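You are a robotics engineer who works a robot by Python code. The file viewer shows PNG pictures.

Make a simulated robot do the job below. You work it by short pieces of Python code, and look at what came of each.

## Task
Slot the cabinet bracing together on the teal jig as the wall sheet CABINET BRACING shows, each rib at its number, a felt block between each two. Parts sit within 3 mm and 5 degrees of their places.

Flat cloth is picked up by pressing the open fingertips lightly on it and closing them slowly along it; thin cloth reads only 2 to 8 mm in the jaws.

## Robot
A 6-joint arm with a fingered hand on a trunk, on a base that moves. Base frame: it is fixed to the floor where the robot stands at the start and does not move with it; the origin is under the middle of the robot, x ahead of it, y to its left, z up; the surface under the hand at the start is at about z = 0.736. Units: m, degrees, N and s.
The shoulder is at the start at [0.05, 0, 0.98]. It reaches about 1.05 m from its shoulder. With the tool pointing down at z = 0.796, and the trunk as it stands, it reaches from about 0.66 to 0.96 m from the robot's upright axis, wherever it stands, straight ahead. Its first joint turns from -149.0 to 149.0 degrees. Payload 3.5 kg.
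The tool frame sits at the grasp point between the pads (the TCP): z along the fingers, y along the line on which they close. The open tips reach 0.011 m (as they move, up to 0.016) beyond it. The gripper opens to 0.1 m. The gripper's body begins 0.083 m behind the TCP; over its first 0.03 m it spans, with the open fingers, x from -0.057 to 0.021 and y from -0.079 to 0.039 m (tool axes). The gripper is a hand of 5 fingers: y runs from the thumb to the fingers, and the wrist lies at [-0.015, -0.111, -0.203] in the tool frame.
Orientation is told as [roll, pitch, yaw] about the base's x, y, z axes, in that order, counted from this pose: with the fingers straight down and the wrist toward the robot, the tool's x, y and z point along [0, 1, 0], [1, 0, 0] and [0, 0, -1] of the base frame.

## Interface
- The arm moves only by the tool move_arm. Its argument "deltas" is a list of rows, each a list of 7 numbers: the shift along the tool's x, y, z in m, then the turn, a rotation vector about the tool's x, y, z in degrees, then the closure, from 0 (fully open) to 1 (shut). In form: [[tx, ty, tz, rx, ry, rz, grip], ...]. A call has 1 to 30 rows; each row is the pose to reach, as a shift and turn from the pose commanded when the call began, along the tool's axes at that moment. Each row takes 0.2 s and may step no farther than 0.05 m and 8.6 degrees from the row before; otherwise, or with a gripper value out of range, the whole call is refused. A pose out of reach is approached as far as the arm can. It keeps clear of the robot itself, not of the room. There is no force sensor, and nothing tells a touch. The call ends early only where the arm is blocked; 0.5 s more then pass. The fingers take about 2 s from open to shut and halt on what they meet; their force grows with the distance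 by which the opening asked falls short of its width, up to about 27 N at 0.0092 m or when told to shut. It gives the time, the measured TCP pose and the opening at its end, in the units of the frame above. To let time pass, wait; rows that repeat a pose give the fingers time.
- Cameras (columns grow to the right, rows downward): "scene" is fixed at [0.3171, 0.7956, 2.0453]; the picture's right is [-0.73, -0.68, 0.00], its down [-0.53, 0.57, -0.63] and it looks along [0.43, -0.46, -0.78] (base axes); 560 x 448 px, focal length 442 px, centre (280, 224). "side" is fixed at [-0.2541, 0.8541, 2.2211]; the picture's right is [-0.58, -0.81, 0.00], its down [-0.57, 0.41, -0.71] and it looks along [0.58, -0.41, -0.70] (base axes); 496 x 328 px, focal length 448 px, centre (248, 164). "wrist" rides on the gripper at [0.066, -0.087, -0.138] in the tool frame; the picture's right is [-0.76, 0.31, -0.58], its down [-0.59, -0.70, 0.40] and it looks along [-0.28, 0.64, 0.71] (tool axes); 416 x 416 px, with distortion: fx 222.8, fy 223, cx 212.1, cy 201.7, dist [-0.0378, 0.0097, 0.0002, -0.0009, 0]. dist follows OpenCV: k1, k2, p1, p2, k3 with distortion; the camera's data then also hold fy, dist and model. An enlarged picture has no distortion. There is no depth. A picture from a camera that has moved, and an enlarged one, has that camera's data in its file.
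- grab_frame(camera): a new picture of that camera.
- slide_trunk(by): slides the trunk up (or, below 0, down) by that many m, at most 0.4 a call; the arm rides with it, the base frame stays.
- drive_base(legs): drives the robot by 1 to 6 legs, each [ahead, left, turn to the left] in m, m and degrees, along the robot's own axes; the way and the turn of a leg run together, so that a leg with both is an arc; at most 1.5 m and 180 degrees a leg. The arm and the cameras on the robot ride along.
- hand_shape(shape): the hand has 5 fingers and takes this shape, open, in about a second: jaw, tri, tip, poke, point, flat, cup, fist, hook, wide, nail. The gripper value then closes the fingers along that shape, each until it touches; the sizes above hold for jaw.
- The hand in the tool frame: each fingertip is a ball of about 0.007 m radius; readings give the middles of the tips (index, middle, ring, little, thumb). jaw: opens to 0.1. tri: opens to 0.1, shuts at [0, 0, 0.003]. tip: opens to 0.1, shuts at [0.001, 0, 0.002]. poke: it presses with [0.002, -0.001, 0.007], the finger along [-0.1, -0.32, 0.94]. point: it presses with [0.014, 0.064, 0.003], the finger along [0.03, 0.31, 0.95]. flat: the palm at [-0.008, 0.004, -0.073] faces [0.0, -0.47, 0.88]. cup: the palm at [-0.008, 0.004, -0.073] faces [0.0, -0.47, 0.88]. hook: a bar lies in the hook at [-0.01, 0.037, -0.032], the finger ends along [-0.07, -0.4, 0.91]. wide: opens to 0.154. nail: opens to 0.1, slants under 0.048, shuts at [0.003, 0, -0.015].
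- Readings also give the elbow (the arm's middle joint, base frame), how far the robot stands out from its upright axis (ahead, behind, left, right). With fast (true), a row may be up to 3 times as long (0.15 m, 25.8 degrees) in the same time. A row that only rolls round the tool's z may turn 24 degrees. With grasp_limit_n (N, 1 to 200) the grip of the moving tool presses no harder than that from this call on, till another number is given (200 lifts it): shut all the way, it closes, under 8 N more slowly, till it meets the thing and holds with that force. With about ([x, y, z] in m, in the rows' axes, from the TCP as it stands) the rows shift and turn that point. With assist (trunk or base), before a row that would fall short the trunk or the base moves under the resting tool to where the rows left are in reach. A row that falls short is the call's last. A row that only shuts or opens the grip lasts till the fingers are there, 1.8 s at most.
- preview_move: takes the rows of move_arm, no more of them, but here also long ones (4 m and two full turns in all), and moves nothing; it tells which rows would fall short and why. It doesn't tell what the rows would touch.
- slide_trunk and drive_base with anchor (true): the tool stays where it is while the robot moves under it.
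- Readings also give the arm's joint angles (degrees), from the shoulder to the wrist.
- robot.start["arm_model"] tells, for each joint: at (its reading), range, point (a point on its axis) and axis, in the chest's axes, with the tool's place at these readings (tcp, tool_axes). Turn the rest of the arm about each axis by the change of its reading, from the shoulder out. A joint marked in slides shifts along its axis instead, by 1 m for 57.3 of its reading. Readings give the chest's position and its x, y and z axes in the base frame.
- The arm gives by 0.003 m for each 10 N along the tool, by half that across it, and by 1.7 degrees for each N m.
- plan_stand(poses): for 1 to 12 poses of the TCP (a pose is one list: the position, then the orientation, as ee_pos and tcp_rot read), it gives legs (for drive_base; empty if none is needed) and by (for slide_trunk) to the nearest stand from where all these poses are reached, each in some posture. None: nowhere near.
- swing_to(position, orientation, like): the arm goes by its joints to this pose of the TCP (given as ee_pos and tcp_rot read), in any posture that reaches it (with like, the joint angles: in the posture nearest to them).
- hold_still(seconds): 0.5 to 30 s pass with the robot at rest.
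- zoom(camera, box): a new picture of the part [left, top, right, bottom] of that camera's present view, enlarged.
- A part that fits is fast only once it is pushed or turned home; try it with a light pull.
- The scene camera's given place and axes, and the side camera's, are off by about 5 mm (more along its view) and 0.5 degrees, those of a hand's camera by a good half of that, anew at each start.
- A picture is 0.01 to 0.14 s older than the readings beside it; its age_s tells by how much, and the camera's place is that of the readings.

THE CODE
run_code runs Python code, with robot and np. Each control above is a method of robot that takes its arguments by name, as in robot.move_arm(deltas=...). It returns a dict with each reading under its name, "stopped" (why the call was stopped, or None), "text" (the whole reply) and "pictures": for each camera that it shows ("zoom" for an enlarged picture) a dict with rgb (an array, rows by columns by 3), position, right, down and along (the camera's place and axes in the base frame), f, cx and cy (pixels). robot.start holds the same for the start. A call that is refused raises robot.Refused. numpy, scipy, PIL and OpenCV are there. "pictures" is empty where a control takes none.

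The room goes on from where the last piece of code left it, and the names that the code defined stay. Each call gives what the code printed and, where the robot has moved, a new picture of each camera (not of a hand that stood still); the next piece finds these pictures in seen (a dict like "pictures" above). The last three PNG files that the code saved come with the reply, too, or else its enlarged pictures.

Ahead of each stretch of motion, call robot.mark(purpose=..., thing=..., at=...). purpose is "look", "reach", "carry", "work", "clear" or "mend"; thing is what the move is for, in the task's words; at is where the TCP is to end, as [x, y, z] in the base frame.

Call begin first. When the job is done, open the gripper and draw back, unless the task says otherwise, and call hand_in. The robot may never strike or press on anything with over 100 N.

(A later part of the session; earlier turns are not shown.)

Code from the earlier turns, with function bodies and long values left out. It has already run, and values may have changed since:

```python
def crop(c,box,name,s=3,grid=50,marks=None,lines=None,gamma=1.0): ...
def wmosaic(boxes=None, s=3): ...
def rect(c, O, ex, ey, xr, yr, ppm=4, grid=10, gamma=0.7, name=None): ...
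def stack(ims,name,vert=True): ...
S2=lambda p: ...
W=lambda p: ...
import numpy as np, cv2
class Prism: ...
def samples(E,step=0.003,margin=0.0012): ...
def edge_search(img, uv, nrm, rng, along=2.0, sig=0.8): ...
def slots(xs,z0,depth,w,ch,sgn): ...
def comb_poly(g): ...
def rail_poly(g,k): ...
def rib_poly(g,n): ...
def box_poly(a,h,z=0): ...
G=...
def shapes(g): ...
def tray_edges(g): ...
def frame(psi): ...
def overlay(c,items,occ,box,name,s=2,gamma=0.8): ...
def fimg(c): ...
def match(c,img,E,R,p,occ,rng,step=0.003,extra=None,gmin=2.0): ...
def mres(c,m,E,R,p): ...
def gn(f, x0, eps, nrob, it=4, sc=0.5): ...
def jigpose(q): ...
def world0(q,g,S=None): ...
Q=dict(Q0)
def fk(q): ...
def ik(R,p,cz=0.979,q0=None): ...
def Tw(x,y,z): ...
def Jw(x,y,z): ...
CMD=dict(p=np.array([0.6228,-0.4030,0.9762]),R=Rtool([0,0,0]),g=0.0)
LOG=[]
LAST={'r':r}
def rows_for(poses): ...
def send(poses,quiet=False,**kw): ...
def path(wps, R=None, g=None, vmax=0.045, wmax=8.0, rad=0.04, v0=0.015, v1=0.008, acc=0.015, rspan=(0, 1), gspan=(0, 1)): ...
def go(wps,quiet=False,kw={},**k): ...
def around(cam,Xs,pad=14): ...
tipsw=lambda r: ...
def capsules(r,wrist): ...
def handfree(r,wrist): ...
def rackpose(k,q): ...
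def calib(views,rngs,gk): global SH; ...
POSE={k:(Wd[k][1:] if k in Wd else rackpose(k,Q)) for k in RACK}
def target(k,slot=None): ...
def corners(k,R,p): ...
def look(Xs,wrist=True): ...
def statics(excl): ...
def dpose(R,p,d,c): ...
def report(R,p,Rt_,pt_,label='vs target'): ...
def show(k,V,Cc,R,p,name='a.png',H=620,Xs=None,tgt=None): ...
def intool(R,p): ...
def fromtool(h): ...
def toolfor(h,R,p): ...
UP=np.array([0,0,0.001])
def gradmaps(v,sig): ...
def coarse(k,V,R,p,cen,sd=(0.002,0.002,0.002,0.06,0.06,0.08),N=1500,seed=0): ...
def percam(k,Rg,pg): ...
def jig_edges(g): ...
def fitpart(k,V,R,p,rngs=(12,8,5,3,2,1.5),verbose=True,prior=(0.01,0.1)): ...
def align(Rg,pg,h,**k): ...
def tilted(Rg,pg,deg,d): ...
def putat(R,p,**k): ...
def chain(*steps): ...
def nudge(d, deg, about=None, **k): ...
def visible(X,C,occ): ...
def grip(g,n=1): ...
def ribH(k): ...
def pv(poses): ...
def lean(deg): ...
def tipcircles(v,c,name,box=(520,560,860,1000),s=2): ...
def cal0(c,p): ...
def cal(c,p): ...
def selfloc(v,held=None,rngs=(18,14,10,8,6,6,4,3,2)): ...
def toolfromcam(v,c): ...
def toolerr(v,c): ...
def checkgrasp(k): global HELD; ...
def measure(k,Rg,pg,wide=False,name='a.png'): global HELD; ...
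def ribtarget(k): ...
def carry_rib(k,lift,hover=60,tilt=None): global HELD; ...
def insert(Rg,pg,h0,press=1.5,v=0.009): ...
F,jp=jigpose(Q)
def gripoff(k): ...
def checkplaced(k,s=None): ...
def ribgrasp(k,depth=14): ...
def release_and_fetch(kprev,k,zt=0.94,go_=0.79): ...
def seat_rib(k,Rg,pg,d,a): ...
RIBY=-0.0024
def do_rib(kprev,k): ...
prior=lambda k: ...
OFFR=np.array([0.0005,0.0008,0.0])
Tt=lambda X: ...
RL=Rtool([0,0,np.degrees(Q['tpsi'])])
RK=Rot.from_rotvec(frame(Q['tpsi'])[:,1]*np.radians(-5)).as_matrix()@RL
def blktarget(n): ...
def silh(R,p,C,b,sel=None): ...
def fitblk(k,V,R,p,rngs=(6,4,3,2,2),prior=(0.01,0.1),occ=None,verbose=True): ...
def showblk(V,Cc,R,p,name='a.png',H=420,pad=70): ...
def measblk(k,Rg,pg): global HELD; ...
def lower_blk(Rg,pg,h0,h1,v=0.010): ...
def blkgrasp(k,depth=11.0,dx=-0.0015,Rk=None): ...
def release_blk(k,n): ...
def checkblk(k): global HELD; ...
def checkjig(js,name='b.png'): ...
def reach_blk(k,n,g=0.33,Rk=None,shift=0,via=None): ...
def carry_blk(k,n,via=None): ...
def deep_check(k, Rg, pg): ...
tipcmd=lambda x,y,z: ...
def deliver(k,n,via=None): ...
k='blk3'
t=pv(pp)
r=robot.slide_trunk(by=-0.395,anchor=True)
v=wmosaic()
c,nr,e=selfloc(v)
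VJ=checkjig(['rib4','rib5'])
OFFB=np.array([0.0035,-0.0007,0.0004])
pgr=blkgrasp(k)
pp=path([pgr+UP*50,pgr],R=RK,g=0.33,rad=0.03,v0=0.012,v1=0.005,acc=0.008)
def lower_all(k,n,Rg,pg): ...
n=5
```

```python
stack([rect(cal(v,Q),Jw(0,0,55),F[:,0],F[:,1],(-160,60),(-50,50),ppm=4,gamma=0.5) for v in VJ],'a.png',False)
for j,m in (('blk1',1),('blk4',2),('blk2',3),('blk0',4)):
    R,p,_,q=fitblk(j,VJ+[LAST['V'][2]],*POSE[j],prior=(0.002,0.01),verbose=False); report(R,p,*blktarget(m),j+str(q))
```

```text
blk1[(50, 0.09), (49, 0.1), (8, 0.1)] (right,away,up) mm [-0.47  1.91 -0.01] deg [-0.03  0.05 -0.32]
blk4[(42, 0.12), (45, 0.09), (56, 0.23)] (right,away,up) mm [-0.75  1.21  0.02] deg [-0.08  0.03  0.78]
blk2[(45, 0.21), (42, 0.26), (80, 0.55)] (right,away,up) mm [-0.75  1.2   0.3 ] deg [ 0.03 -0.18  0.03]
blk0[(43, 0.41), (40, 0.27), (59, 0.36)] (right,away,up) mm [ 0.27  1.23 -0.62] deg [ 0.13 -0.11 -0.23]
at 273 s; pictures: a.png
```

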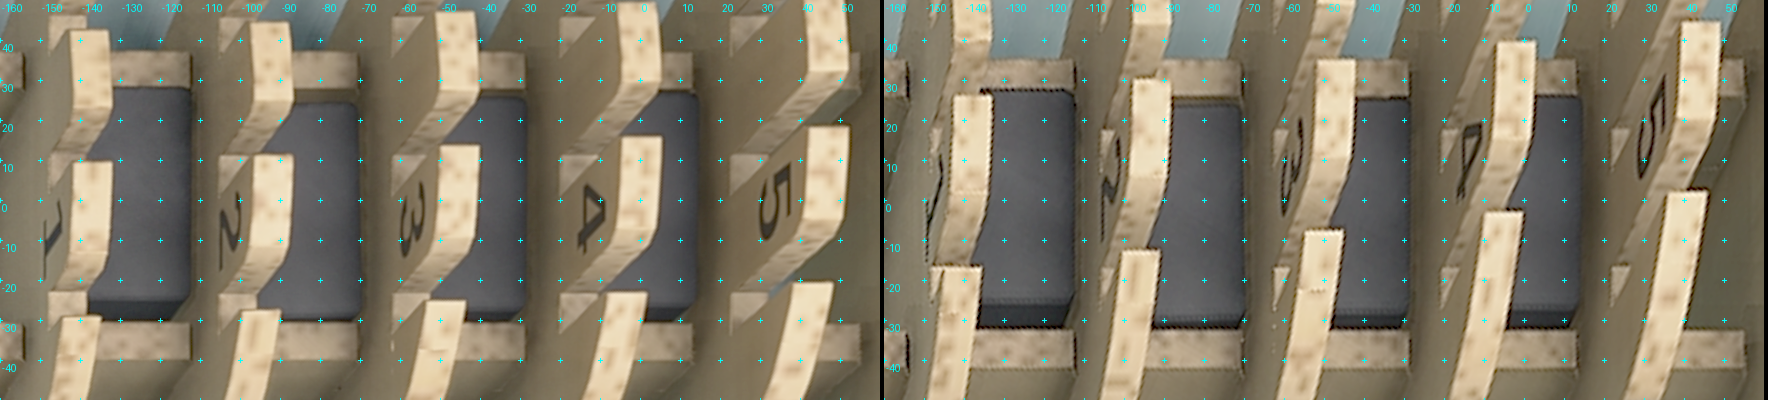

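```python
send(nudge([-0.4,-1.8,-0.5],[0,0,0]),quiet=True)
release_blk(k,n); k='blk6'; OFFB=np.array([0.0040,-0.0012,0.0006])
pp=reach_blk(k,n); send(pp); send(grip(0.51)); d,a=checkblk(k); VJ=checkjig(['rib5','rib6','rib7'])
```

```text
t 280.0 rows 21 err [ 2.7 -1.1 -0.1] [ 0.1  -0.01 -0.32] w 0.0668 stop None
t 281.5 rows 1 err [ 3.1 -1.1 -0. ] [ 0.1  -0.01 -0.32] w 0.0492 stop None
tool-cmd [ 4.2 -2.1  1.4] [ 0.2   0.3  -0.09]
fitblk blk6 [(46, 0.12), (52, 0.28), (78, 0.21)]
vs rack (right,away,up) mm [ 0.61 -0.07  0.23] deg [ 0.83 -0.57  0.14]
[[0.2, 31.3, 3.6], [0.1, -34.7, 3.4]] 0.0492
rib5 (right,away,up) mm [0.12 0.33 0.88] deg [ 0.14 -0.02 -0.05]
rib6 (right,away,up) mm [ 0.26 -0.09  0.88] deg [ 0.12 -0.04 -0.01]
rib7 (right,away,up) mm [ 0.3  -0.29  0.97] deg [ 0.1  -0.05  0.01]
at 281 s; pictures: scene, wrist, side, a.png, b.png
```

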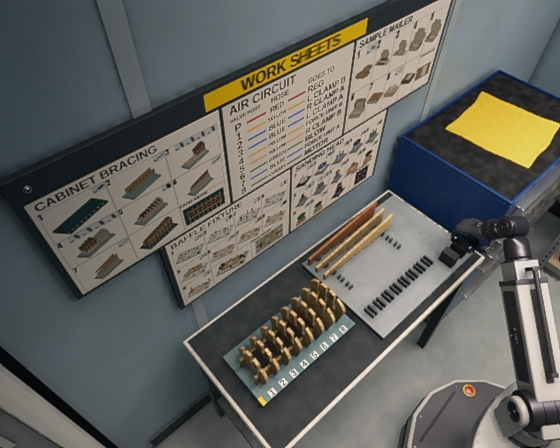

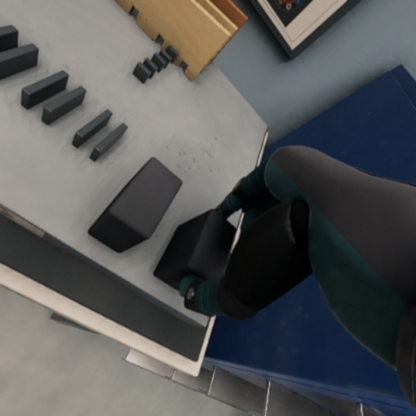

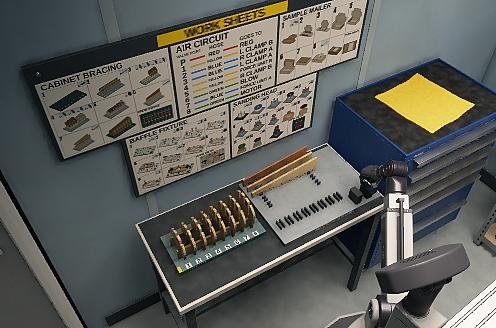

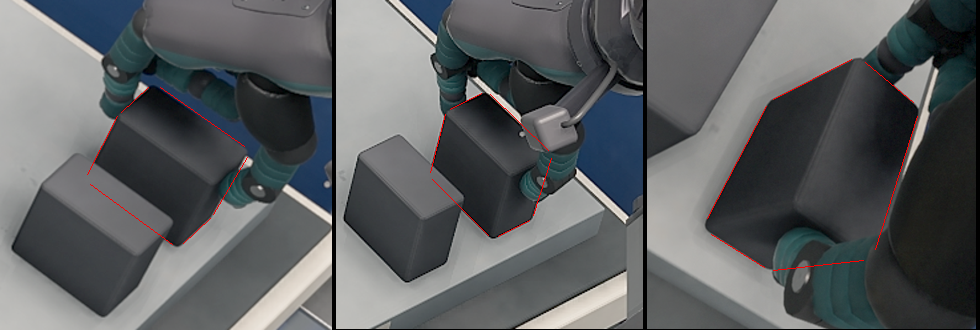

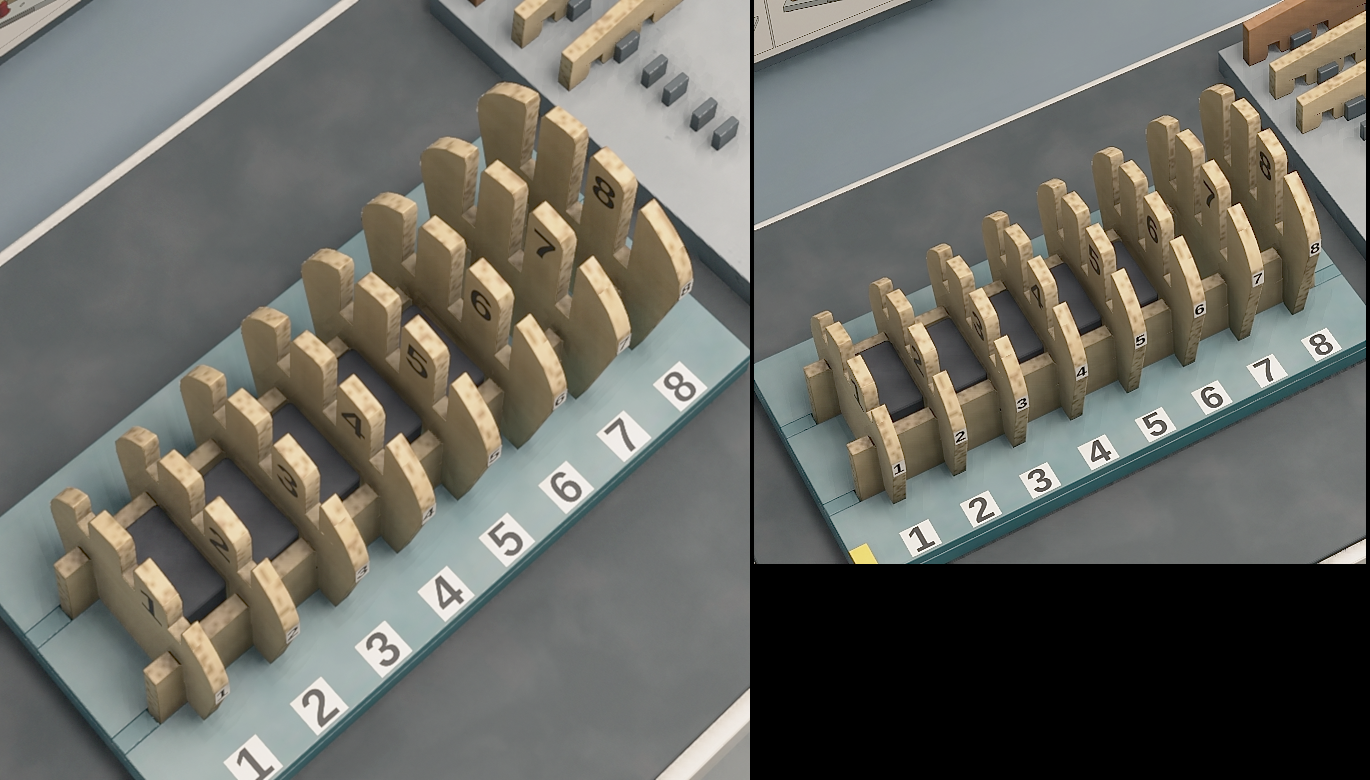

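```python
import inspect
n=6; Rg,pg=deliver(k,n)
```

```text
t 286.9 rows 21 err [ 4.3 -3.3  0.9] [-0.17 -0.01  0.11] w 0.0531 stop None
fitblk blk6 [(43, 0.14), (53, 0.06), (78, 0.12)]
vs target (right,away,up) mm [  0.2    0.46 139.93] deg [-0.11  0.14  0.46]
tips [[-0.6, 30.5, 4.1], [-7.7, -13.7, -39.8], [-23.2, -18.4, -47.9], [-31.8, -17.1, -55.9], [0.3, -36.5, 3.7]] tool-cmd [ 5.2 -2.  -0.3] [-0.28  0.02  0.12]
t 289.6 rows 11 err [ 2.9 -0.9  0.2] [-0.11  0.1   0.06] w 0.0531 stop None
if unmoved in hand (right,away,up) mm [-0.69 -0.49 58.57] deg [-0.06  0.07 -0.04]
tool-cmd [ 4.8 -1.4 -0.3] [-0.2   0.07  0.07]
[[-0.6, 30.5, 4.1], [0.3, -36.5, 3.7]]
at 290 s; pictures: scene, wrist, side, a.png
```

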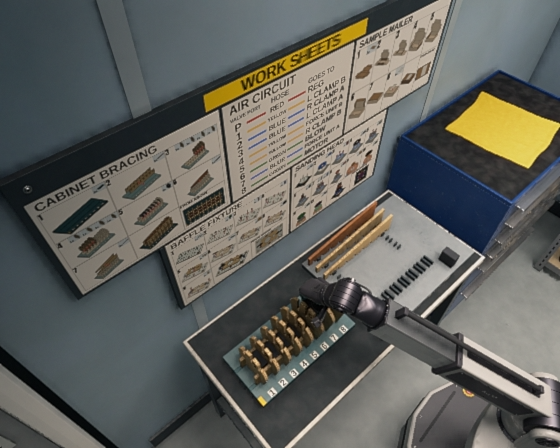

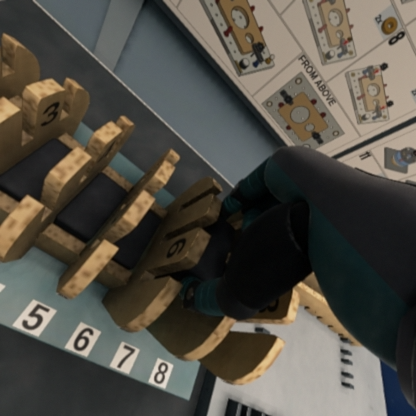

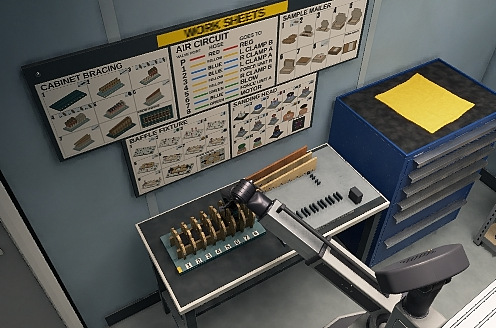

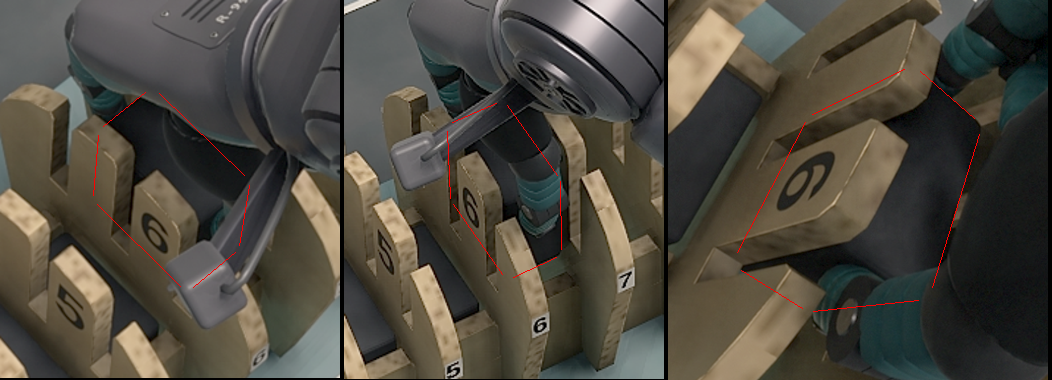

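```python
send(nudge([0.6,-0.6,-0.5],[0,0,0])); release_blk(k,n)
V=look(corners(k,*POSE[k])); showblk(V,[cal(v,Q) for v in V],*POSE[k],H=380)
```

```text
t 290.1 rows 1 err [ 4.1  0.4 -0.8] [-0.11  0.1   0.06] w 0.0531 stop None
at 292 s; pictures: scene, wrist, side, a.png
```

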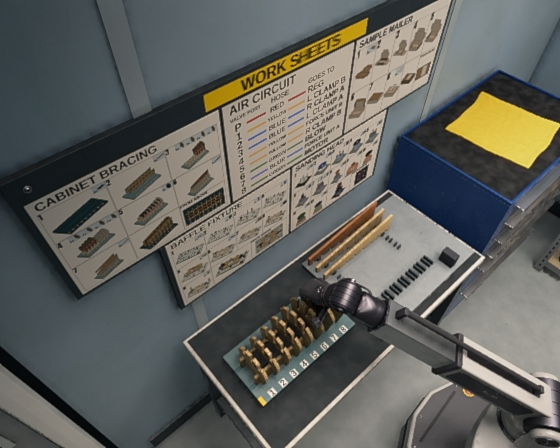

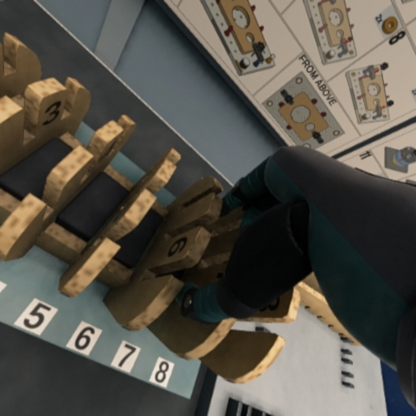

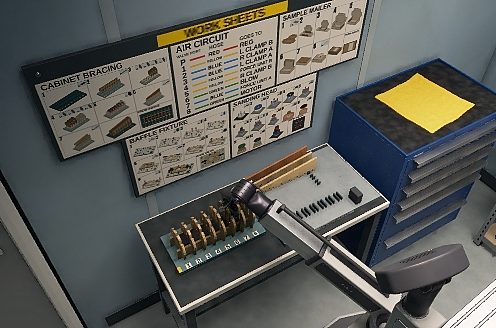

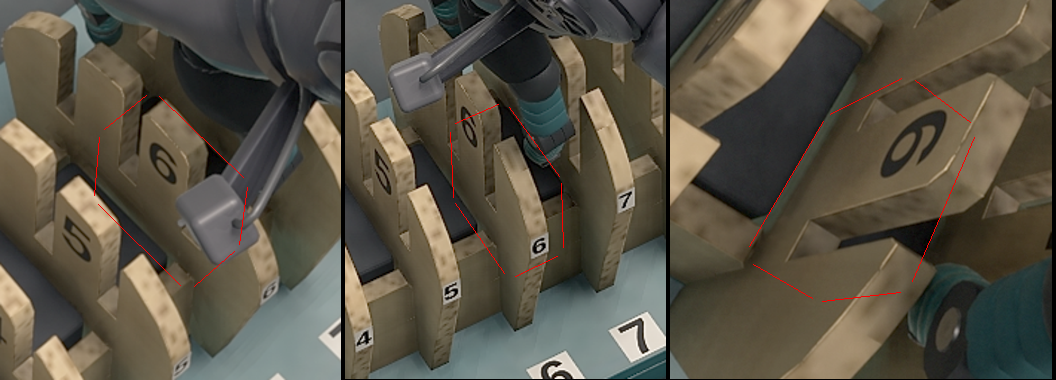

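```python
k='blk5'; print(Tt(POSE[k][1]))
try:
    pp=reach_blk(k,6); print('ok',len(pp)); 
    print(ik(pp[-1][1],pp[-1][0],0.755))
except Exception as e: print(e)
print(LAST['r']['text'])
```

```text
[385.      40.      -0.2224]
ok 19
[ 34.3213 121.4752   0.       0.2678  13.6114 -86.4652 -27.5533]
clock: 291.6
ee_pos: [0.6958, 0.2612, 0.8655]
tcp_rot: [-4.7, 0.8, -5.5]
gripper_width: 0.0623
shape: tip
fingertips: [[0.0008, 0.038, 0.0036], [-0.008, -0.0129, -0.0328], [-0.0247, -0.0167, -0.0422], [-0.0329, -0.0162, -0.0502], [0.0007, -0.0406, 0.0019]]
joint angles: [-26.8, 117.7, 0.0, 11.4, -21.7, -87.8, 25.7]
elbow: [0.5084, 0.2353, 1.027]
joints allow a turn about the tool's z of: [60.0, -80.0]
trunk travel left (down, up): [-0.25, 0.46]
robot x, y, heading: [-0.0005, 0.002, -0.4]
stands out: [0.741, 0.312, 0.368, 0.31]
chest position: [0.0001, 0.001, 0.756]
chest axes: [[1.0, 0.0, 0.0006], [0.0, 1.0, -0.0012], [-0.0006, 0.0012, 1.0]]
at 292 s; pictures: scene, wrist, side
```

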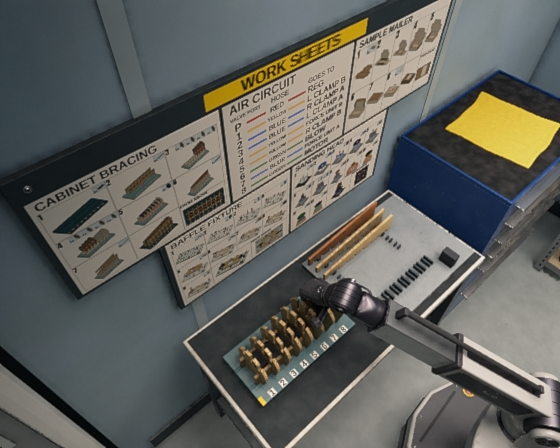

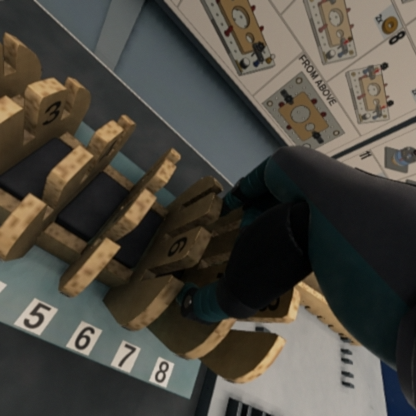

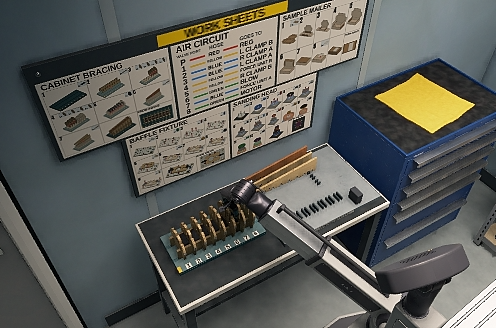

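```python
pp=reach_blk(k,6); send(pp); send(grip(0.51)); checkblk(k); V=checkjig(['rib6','rib7','rib8'])
```

```text
t 296.5 rows 19 err [ 2.3 -0.9  0.1] [-0.19  0.12 -0.12] w 0.0664 stop None
t 297.8 rows 1 err [ 2.2 -0.9  0.2] [ 0.    0.   -0.12] w 0.0487 stop None
tool-cmd [ 4.2 -1.4  1.8] [-0.05  0.24 -0.05]
fitblk blk5 [(77, 0.08), (72, 0.09), (74, 0.42)]
vs rack (right,away,up) mm [ 1.16 -0.49 -0.65] deg [ 0.98 -1.06  0.32]
[[-0.2, 30.7, 4.6], [0.4, -34.7, 3.2]] 0.0487
rib6 (right,away,up) mm [ 0.25 -0.09  0.89] deg [ 0.12 -0.03 -0.02]
rib7 (right,away,up) mm [ 0.33 -0.28  0.95] deg [ 0.1  -0.06  0.01]
rib8 (right,away,up) mm [ 0.3  -0.22  1.24] deg [ 0.08 -0.09 -0.04]
at 298 s; pictures: scene, wrist, side, a.png, b.png
```

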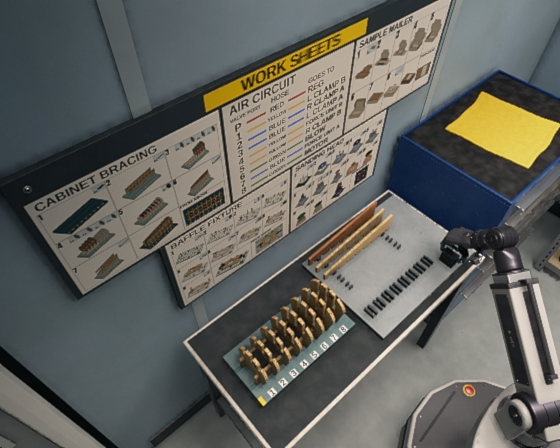

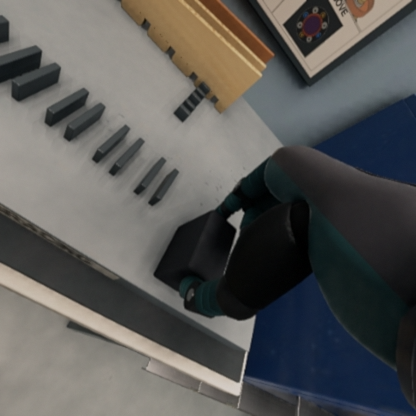

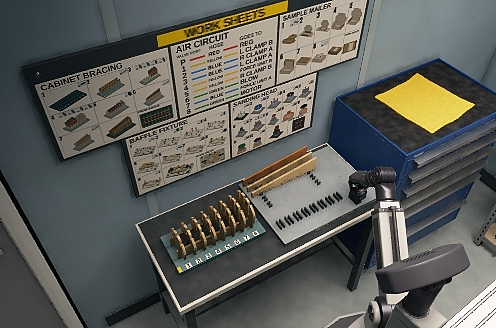

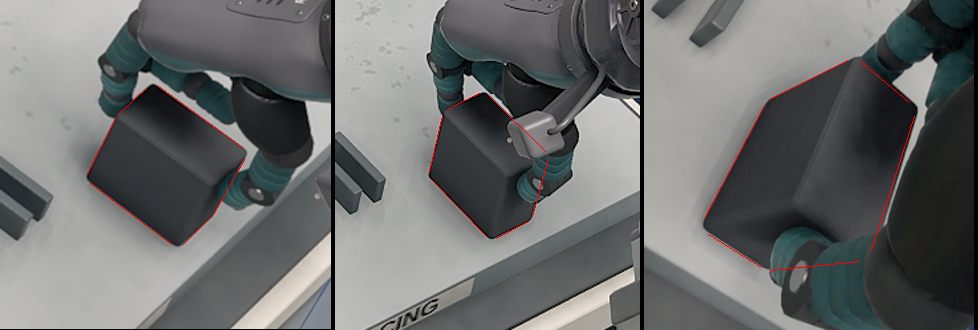

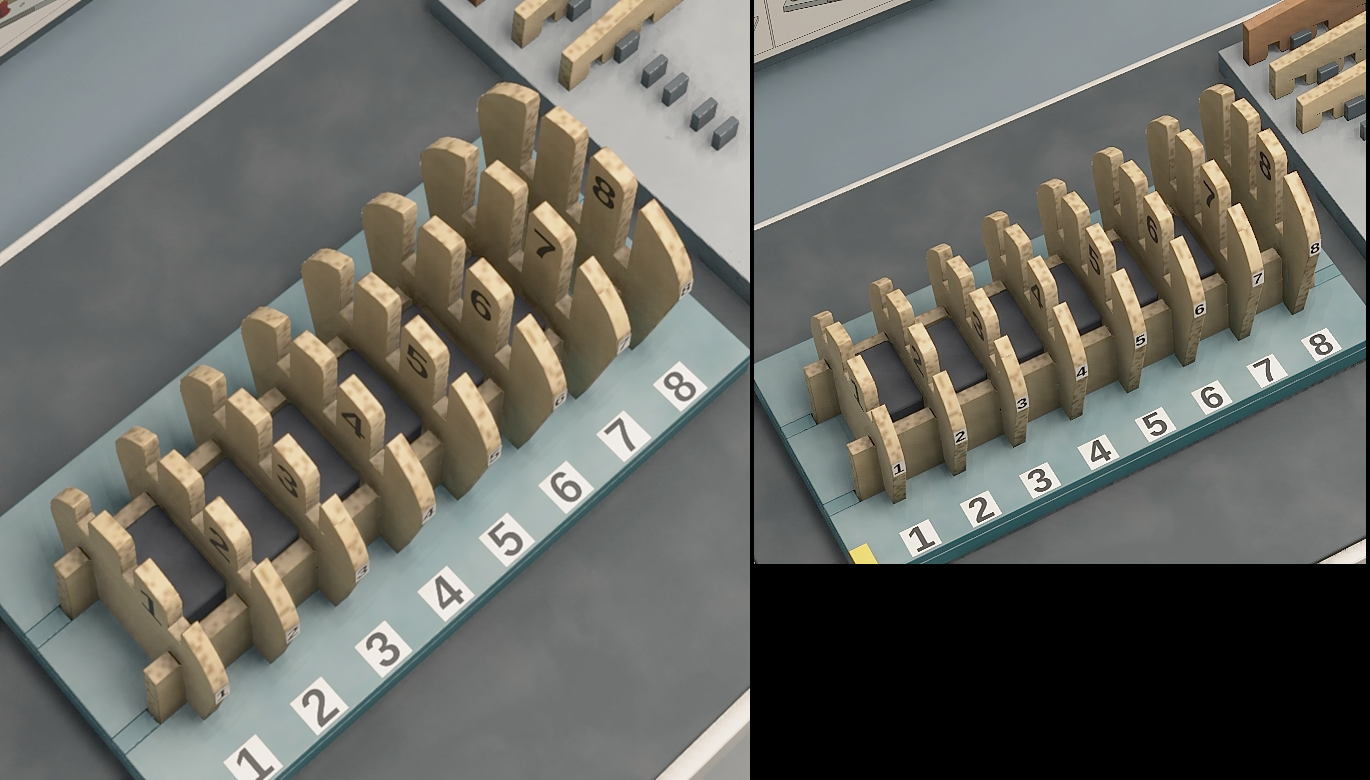

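```python
for l in LOG[-3:]: print(l[2],l[3])
Xs=corners(k,*POSE[k])
r=robot.grab_frame(camera='wrist'); print(r['text'][:600])
V=look(Xs)
ims=[crop(v,[0,0,v['rgb'].shape[1],v['rgb'].shape[0]],None,1,0,gamma=0.5) for v in V[:2]]
print([v['rgb'].shape for v in V])
z=robot.zoom(camera='wrist',box=[130,170,290,330])
from PIL import Image
im=z['pictures']['zoom']['rgb']; Image.fromarray((255*(im/255.)**0.5).astype(np.uint8)).resize((800,800)).save('a.png')
stack(ims,'b.png',False)
```

```text
[0.6958, 0.2612, 0.8655] [-4.7, 0.8, -5.5]
[0.5047, -0.2461, 0.8047] [-5.2, 0.1, -5.1]
[0.5046, -0.2461, 0.8048] [-5.0, 0.0, -5.1]
taken
[(450, 564, 3), (330, 498, 3), (1320, 1320, 3)]
at 298 s; pictures: a.png, b.png
```

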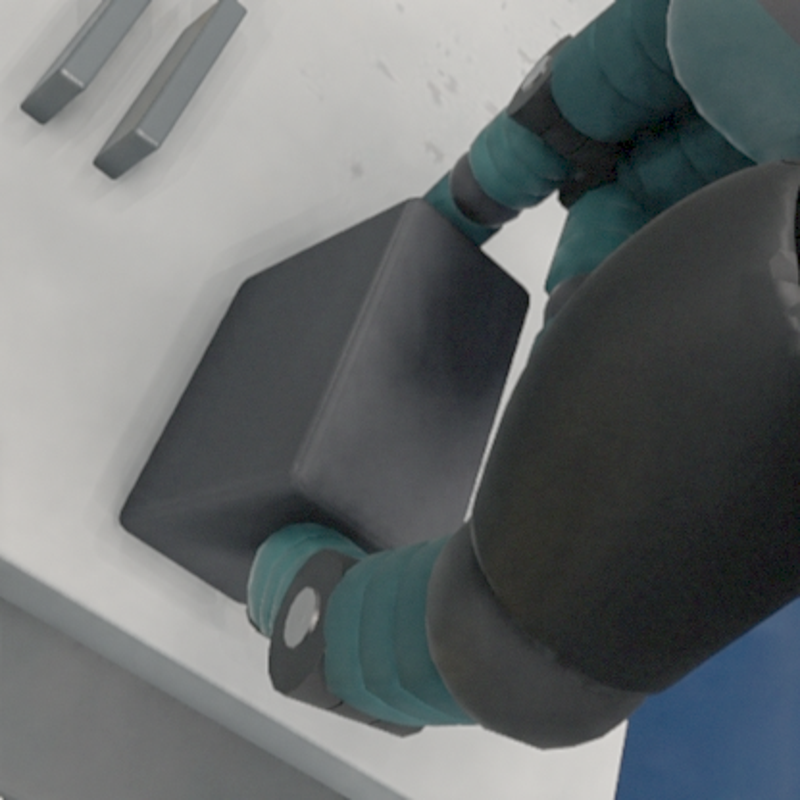

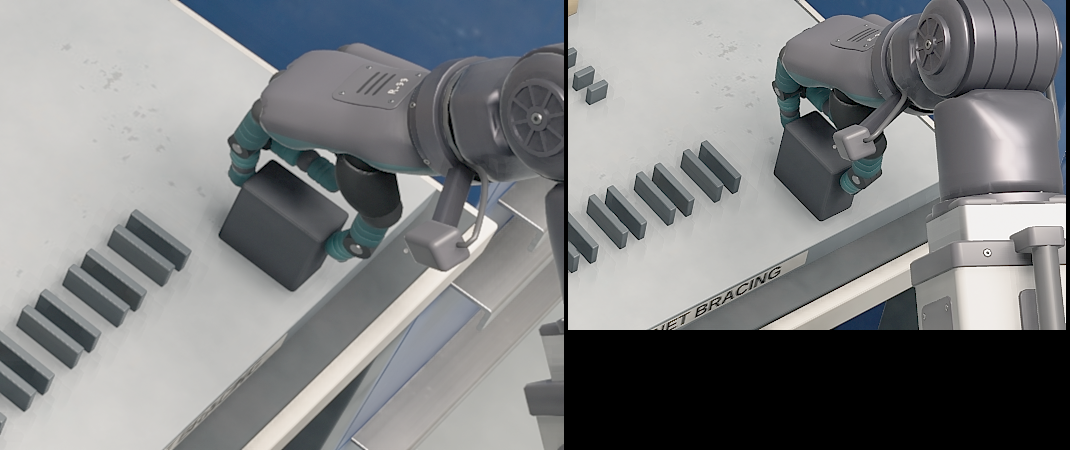

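```python
n=7; Rg,pg=deliver(k,n)
```

```text
t 302.6 rows 19 err [ 2.2 -0.7  0.5] [-0.25  0.04  0.18] w 0.0528 stop None
fitblk blk5 [(47, 0.13), (54, 0.17), (76, 0.08)]
vs target (right,away,up) mm [ -0.49  -0.63 146.47] deg [-0.43  0.34 -0.36]
tips [[-0.2, 30.7, 4.6], [-8.3, -14.3, -40.0], [-22.2, -17.9, -48.3], [-31.8, -16.8, -55.3], [-0.3, -35.5, 2.7]] tool-cmd [ 3.9 -0.7 -0.7] [-0.3   0.05  0.19]
t 305.1 rows 11 err [ 2.7 -1.3  0.4] [-0.22 -0.04 -0.18] w 0.0528 stop None
if unmoved in hand (right,away,up) mm [ 1.37  0.61 65.14] deg [-0.02 -0.03 -0.35]
tool-cmd [ 4.4 -2.1 -0.1] [-0.34  0.07 -0.16]
[[-0.2, 30.7, 4.6], [-0.3, -35.5, 2.7]]
at 305 s; pictures: scene, wrist, side, a.png
```

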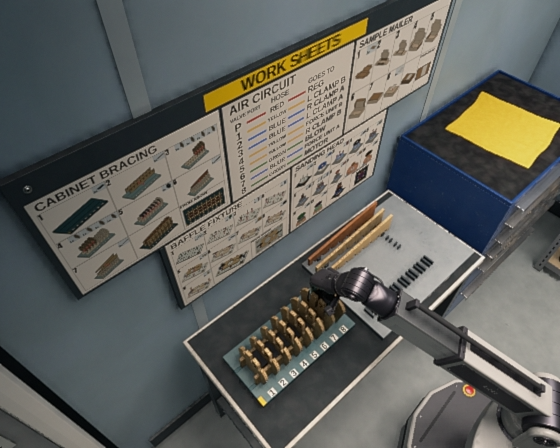

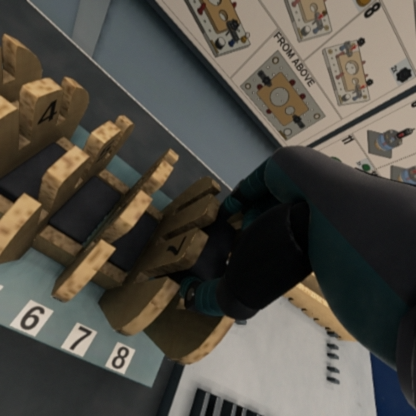

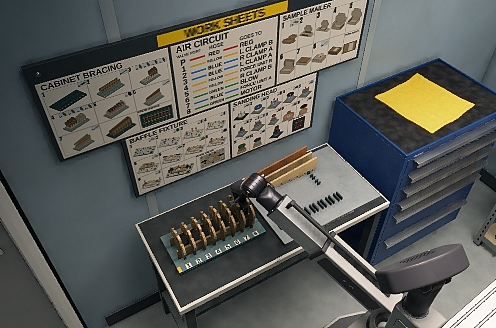

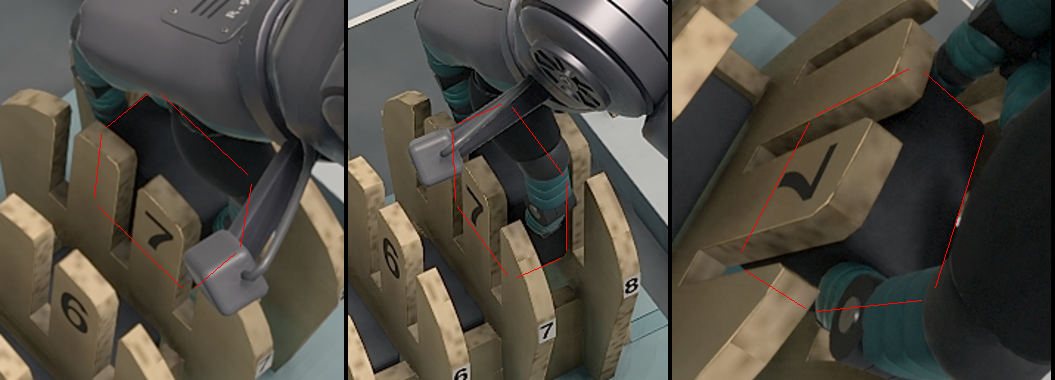

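```python
send(nudge([-1.1,-1.6,-0.5],[0,0,0])); d,a=deep_check(k,Rg,pg)
```

```text
t 305.7 rows 2 err [ 3.4 -1.6 -0. ] [-0.31  0.07 -0.18] w 0.0528 stop None
if unmoved in hand (right,away,up) mm [-0.08 -0.34 63.86] deg [-0.04 -0.05 -0.35]
tool-cmd [ 5.1 -1.7 -0.9] [-0.35  0.1  -0.16]
[[-0.2, 30.7, 4.6], [-0.3, -35.5, 2.7]]
at 306 s; pictures: scene, wrist, side, a.png
```

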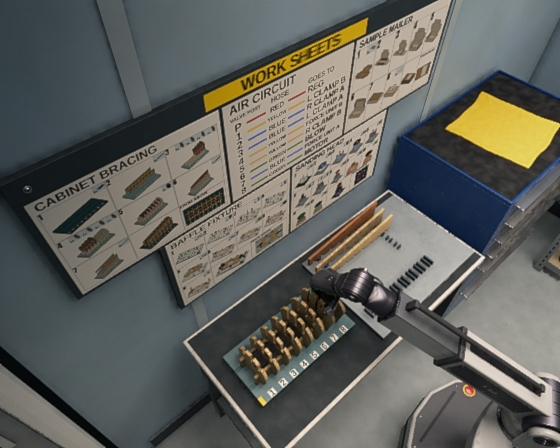

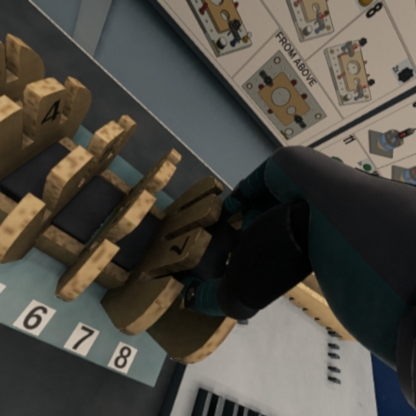

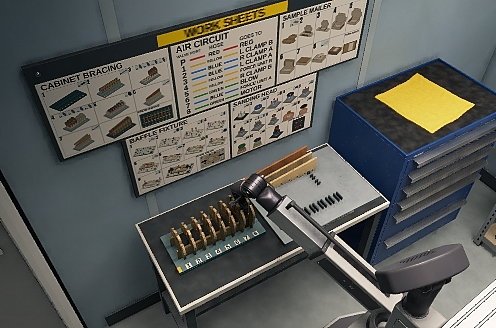

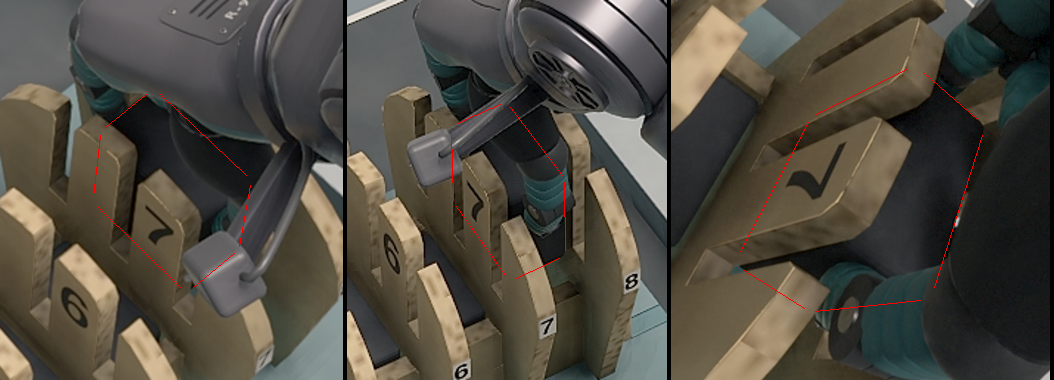

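```python
send(nudge([0,-0.8,-0.3],[0,0,0])); release_blk(k,n)
V=look(corners(k,*POSE[k])); showblk(V,[cal(v,Q) for v in V],*POSE[k],H=380)
```

```text
t 306.3 rows 1 err [ 2.7 -1.5  1.6] [-0.22  0.06 -0.18] w 0.0528 stop None
at 308 s; pictures: scene, wrist, side, a.png
```

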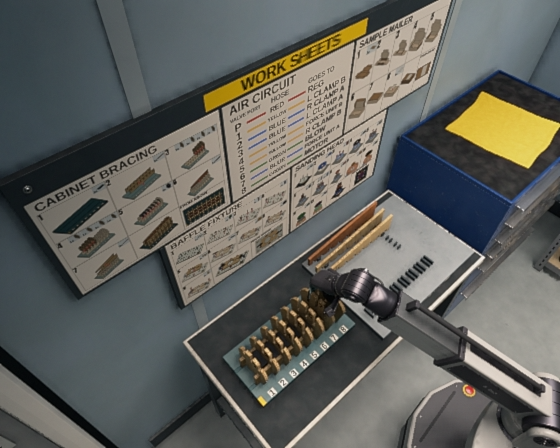

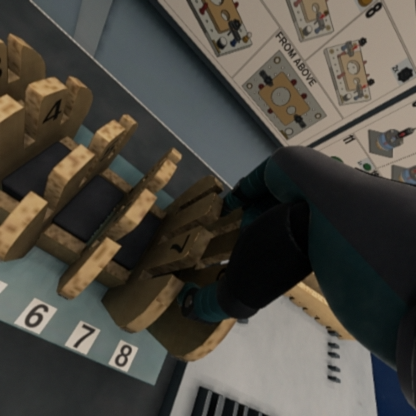

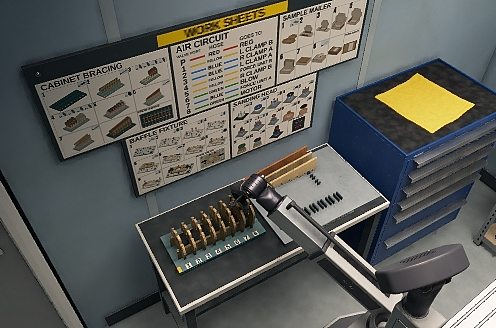

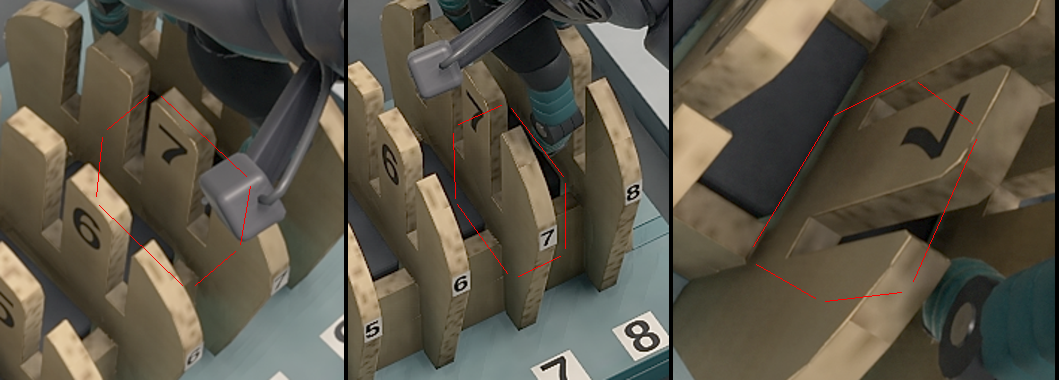

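```python
print(Tt(Jw(0,0,0)), Tt(CMD['p']))
for j in ('spine','railA','railB'): print(j,Tt(POSE[j][1]))
Xs=np.vstack([corners(j,*POSE[j]) for j in ('spine','railA','railB')])
z1=robot.zoom(camera='scene',box=[260,130,440,310])['pictures']['zoom']; z2=robot.zoom(camera='side',box=[190,80,350,240])['pictures']['zoom']
print(z1['rgb'].shape,z2['rgb'].shape)
Image.fromarray((255*(z1['rgb']/255.)**0.7).astype(np.uint8)).resize((900,900),Image.LANCZOS).save('a.png')
Image.fromarray((255*(z2['rgb']/255.)**0.7).astype(np.uint8)).resize((900,900),Image.LANCZOS).save('b.png')
```

```text
[-219.7994  185.2272    0.    ] [-97.3761 182.8859 113.6528]
spine [179.9061 349.0023  -0.2224]
railA [179.978  272.8886  -0.2224]
railB [179.935  310.9286  -0.2224]
(448, 560, 3) (328, 496, 3)
at 308 s; pictures: a.png, b.png
```

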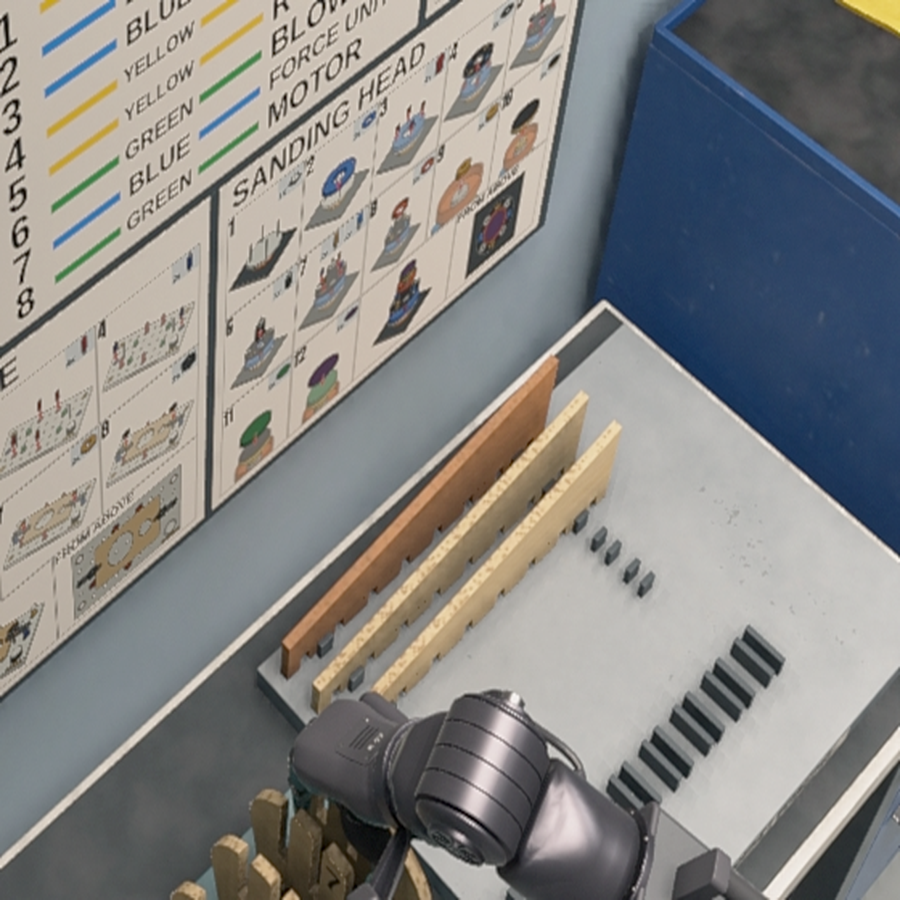

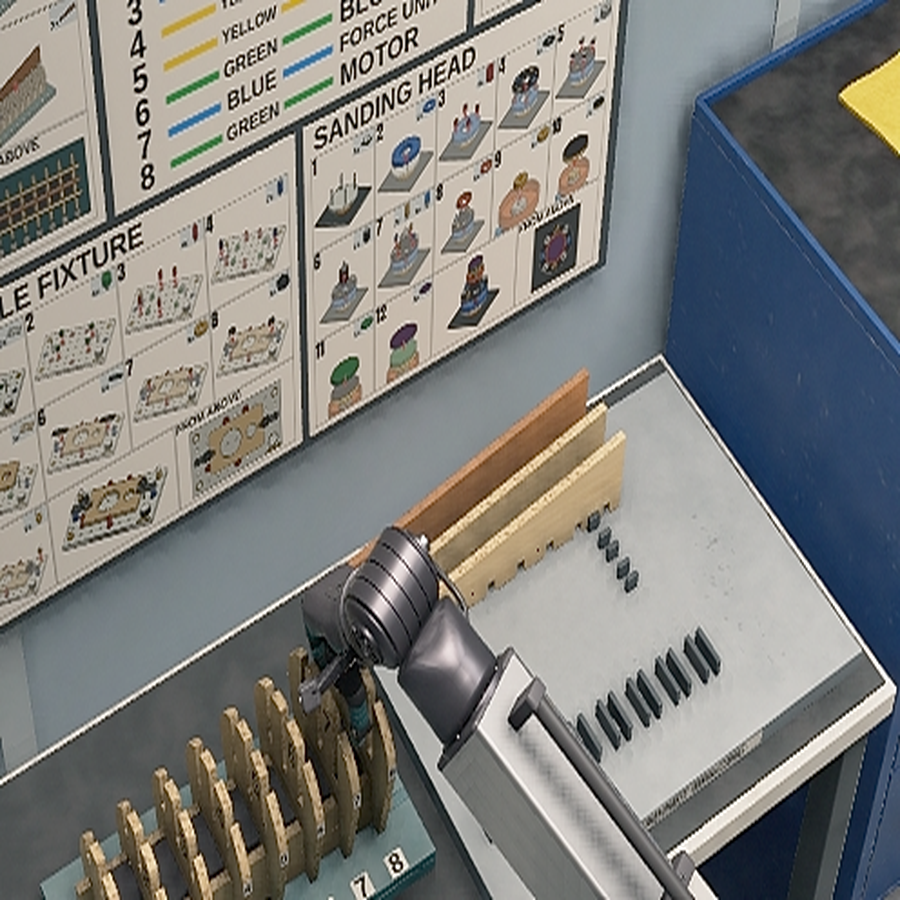

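```python
def ray(c,u,v):
    d=np.array(c['along'])+np.array(c['right'])*(u-c['cx'])/c['f']+np.array(c['down'])*(v-c['cy'])/c['f']; return np.array(c['position']),d/np.linalg.norm(d)
def tri2(a,b):
    (p,d),(q,e)=a,b; t=np.linalg.lstsq(np.c_[d,-e],q-p,rcond=None)[0]; return (p+d*t[0]+q+e*t[1])/2, np.linalg.norm(p+d*t[0]-q-e*t[1])
c1=cal(dict(z1,cam='scene'),Q); c2=cal(dict(z2,cam='side'),Q)
for nm,a,b in [('board corner',(537,226),(598,260)),('board mid',(213,511),(309,438)),('table corner',(605,301),(662,355)),('spine top',(556,357),(587,370)),('cab corner',(657,27),(700,97))]:
    X,e=tri2(ray(c1,a[0]*560/900,a[1]*448/900),ray(c2,b[0]*496/900,b[1]*328/900)); print(nm,Tt(X).round(1),round(e*1000,1))
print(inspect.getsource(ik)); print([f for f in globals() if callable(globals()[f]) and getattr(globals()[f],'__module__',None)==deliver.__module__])
```

```text
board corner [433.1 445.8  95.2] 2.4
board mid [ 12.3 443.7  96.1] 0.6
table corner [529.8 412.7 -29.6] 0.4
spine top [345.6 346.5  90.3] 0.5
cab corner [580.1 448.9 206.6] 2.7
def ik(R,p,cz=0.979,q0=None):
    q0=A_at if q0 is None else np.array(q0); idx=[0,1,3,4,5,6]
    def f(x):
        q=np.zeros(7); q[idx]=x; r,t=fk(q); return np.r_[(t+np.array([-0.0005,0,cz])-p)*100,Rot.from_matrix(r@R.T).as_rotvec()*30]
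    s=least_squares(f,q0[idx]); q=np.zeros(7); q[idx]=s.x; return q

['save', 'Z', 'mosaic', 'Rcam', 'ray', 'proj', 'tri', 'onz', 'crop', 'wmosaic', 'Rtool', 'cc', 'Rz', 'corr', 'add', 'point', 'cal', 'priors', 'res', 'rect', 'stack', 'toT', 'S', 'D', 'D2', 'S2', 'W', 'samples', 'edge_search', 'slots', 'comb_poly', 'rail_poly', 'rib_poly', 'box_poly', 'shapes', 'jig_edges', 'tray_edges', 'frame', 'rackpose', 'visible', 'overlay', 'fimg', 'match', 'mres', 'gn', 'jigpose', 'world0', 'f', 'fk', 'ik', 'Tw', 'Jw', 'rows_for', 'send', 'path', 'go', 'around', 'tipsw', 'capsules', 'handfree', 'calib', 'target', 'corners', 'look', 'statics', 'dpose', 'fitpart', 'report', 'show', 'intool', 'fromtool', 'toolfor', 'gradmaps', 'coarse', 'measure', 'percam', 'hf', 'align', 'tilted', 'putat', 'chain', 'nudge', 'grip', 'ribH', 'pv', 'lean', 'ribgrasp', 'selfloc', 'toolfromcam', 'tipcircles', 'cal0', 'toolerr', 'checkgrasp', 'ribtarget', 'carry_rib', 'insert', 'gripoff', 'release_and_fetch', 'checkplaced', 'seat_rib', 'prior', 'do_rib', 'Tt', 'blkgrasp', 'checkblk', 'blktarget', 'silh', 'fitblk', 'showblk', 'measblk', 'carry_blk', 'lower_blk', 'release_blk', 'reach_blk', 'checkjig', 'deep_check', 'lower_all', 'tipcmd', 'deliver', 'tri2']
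at 308 s; pictures: none, as the robot has not moved
```

```python
def topz(k,x): 
    a,b=(G['sL'],G['sR']) if k=='spine' else (G['rL'],G['rR']); return a+(b-a)*(x+G['L']/2)/G['L']
for j,s in (('spine',0),('railA',-34),('railB',34)):
    pg_=POSE[j][1]+POSE[j][0]@np.array([0.041,0,(topz(j,41)-10)*1e-3])
    pt=target(j,s)[1]+F@np.array([0.041,0,(topz(j,41)-10)*1e-3])
    for nm,p in (('rack',pg_),('up',pg_+UP*100),('hover',pt+UP*95),('seat',pt)):
        print(j,nm,p.round(3),ik(RL,p-OFFB,0.755).round(1))
print(robot.start['arm_model'])
```

```text
spine rack [ 0.826 -0.111  0.817] [  9.9 111.5   0.   13.7   3.1 -74.6  -4.8]
spine up [ 0.826 -0.111  0.917] [  9.9 118.6   0.   16.1   3.  -81.6  -4.4]
spine hover [0.697 0.301 0.969] [-29.2 124.5   0.   14.7 -19.8 -92.3  27.7]
spine seat [0.697 0.301 0.874] [-29.2 117.9   0.   11.9 -19.8 -86.2  29.9]
railA rack [ 0.75  -0.105  0.809] [ 10.6 113.4   0.    9.5   3.5 -76.5  -5.3]
railA up [ 0.75  -0.105  0.909] [ 10.6 121.    0.   12.1   3.4 -84.1  -4.8]
railA hover [0.663 0.304 0.961] [-31.1 125.2   0.   13.2 -20.8 -93.6  28.9]
railA seat [0.663 0.304 0.866] [-31.1 118.4   0.   10.3 -20.8 -87.2  31.3]
railB rack [ 0.788 -0.108  0.809] [ 10.2 112.1   0.   11.5   3.3 -75.2  -5. ]
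railB up [ 0.788 -0.108  0.909] [ 10.2 119.5   0.   14.    3.2 -82.5  -4.6]
railB hover [0.731 0.298 0.961] [-27.5 122.7   0.   15.8 -18.9 -90.2  26.9]
railB seat [0.731 0.298 0.866] [-27.5 116.3   0.   13.2 -19.  -84.1  29. ]
{'at': [42.08, 107.74, 0.0, 10.02, 24.22, -79.51, -40.48], 'range': [[-147.0, 147.0], [38.0, 138.0], [0.0, 0.0], [0.0, 19.0], [-164.0, 164.0], [-115.0, 115.0], [-172.0, 172.0]], 'point': [[0.0507, 0.0002, -0.1297], [0.0508, 0.0003, 0.0003], [0.3053, -0.2295, 0.1098], [0.4431, -0.3539, 0.1691], [0.4431, -0.3539, 0.1691], [0.5139, -0.4177, 0.1995], [0.5529, -0.4177, 0.1476]], 'axis': [[-0.0008, -0.0003, -1.0], [-0.6702, -0.7422, 0.0007], [0.0, 0.0, 0.0], [0.7071, -0.6383, 0.3043], [0.7071, -0.6383, 0.3043], [-0.5188, -0.7607, -0.3901], [0.6012, -0.0002, -0.7991]], 'slides': [False, False, False, True, False, False, False], 'tcp': [0.6249, -0.4028, -0.0035], 'tool_axes': [[0.0, 1.0, -0.0003], [1.0, 0.0, -0.0008], [-0.0008, -0.0003, -1.0]]}
at 308 s; pictures: none, as the robot has not moved
```

```python
print(RIBY,OFFR,OFFB)
GX=41.5
def longgrasp(k,depth=10.0,gx=None):
    gx=GX if gx is None else gx
    return POSE[k][1]+POSE[k][0]@np.array([gx*1e-3,0,(topz(k,gx)-depth)*1e-3])-RL@np.array([0,-0.002,0.003])-np.array([0.0042,-0.0012,0.0006])
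k='spine'; pgr=longgrasp(k)
ptop=np.r_[CMD['p'][:2],Q['jz']+0.178]
robot.mark(purpose='clear',thing='felt block',at=[float(v) for v in ptop])
send(path([ptop],v0=0.010,v1=0.010,acc=0.010))
robot.mark(purpose='reach',thing='spine',at=[float(v) for v in pgr])
r=robot.hand_shape(shape='tri'); LAST['r']=r; CMD['g']=0.0; print(r['fingertips'],r['gripper_width'])
pp=path([pgr+UP*75,pgr],R=RL,g=0.76,rad=[0.04],v0=0.012,v1=0.005,acc=0.010,rspan=(0.05,0.7),gspan=(0.0,0.6)); t=pv(pp); print(t,len(pp))
if t.startswith('every'):
    r=send(pp,grasp_limit_n=10); print((np.array(r['fingertips'])*1000).round(1).tolist())
    v=wmosaic(); v['r']=LAST['r']; c,nr,e=selfloc(v,(k,)+tuple(POSE[k])); toolerr(v,c)
    Rt_,pt_=toolfromcam(v,c); print('tips in spine frame',[(POSE[k][0].T@(pt_+Rt_@np.array(t)-POSE[k][1])*1000).round(1).tolist() for t in np.array(r['fingertips'])[[0,1,4]]], topz(k,GX))
    tipcircles(v,c,'a.png')
```

```text
-0.0024 [0.0005 0.0008 0.    ] [ 0.004  -0.0012  0.0006]
t 309.2 rows 5 err [ 3.3 -1.8  1.5] [-0.22  0.06 -0.18] w 0.0631 stop None
[[0.0092, 0.0548, -0.0002], [-0.0089, 0.0518, 0.0051], [-0.0226, -0.0171, -0.0412], [-0.0332, -0.0155, -0.0494], [0.0, -0.0573, 0.003]] 0.0973
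every row is in reach 14
t 313.8 rows 14 err [ 2.3 -1.5 -0.7] [ 0.12  0.19 -0.12] w 0.0234 stop None
[[9.1, 19.4, 4.5], [-8.5, 19.5, 2.8], [-23.2, -16.1, -40.3], [-33.2, -15.5, -49.4], [-0.2, -20.3, 2.4]]
tool-cmd [ 3.8 -1.6 -0.5] [ 0.17  0.19 -0.  ]
tips in spine frame [[32.8, 21.0, 55.7], [50.4, 21.1, 57.3], [42.1, -18.7, 57.9]] 68.28066298987127
at 314 s; pictures: scene, wrist, side, a.png
```

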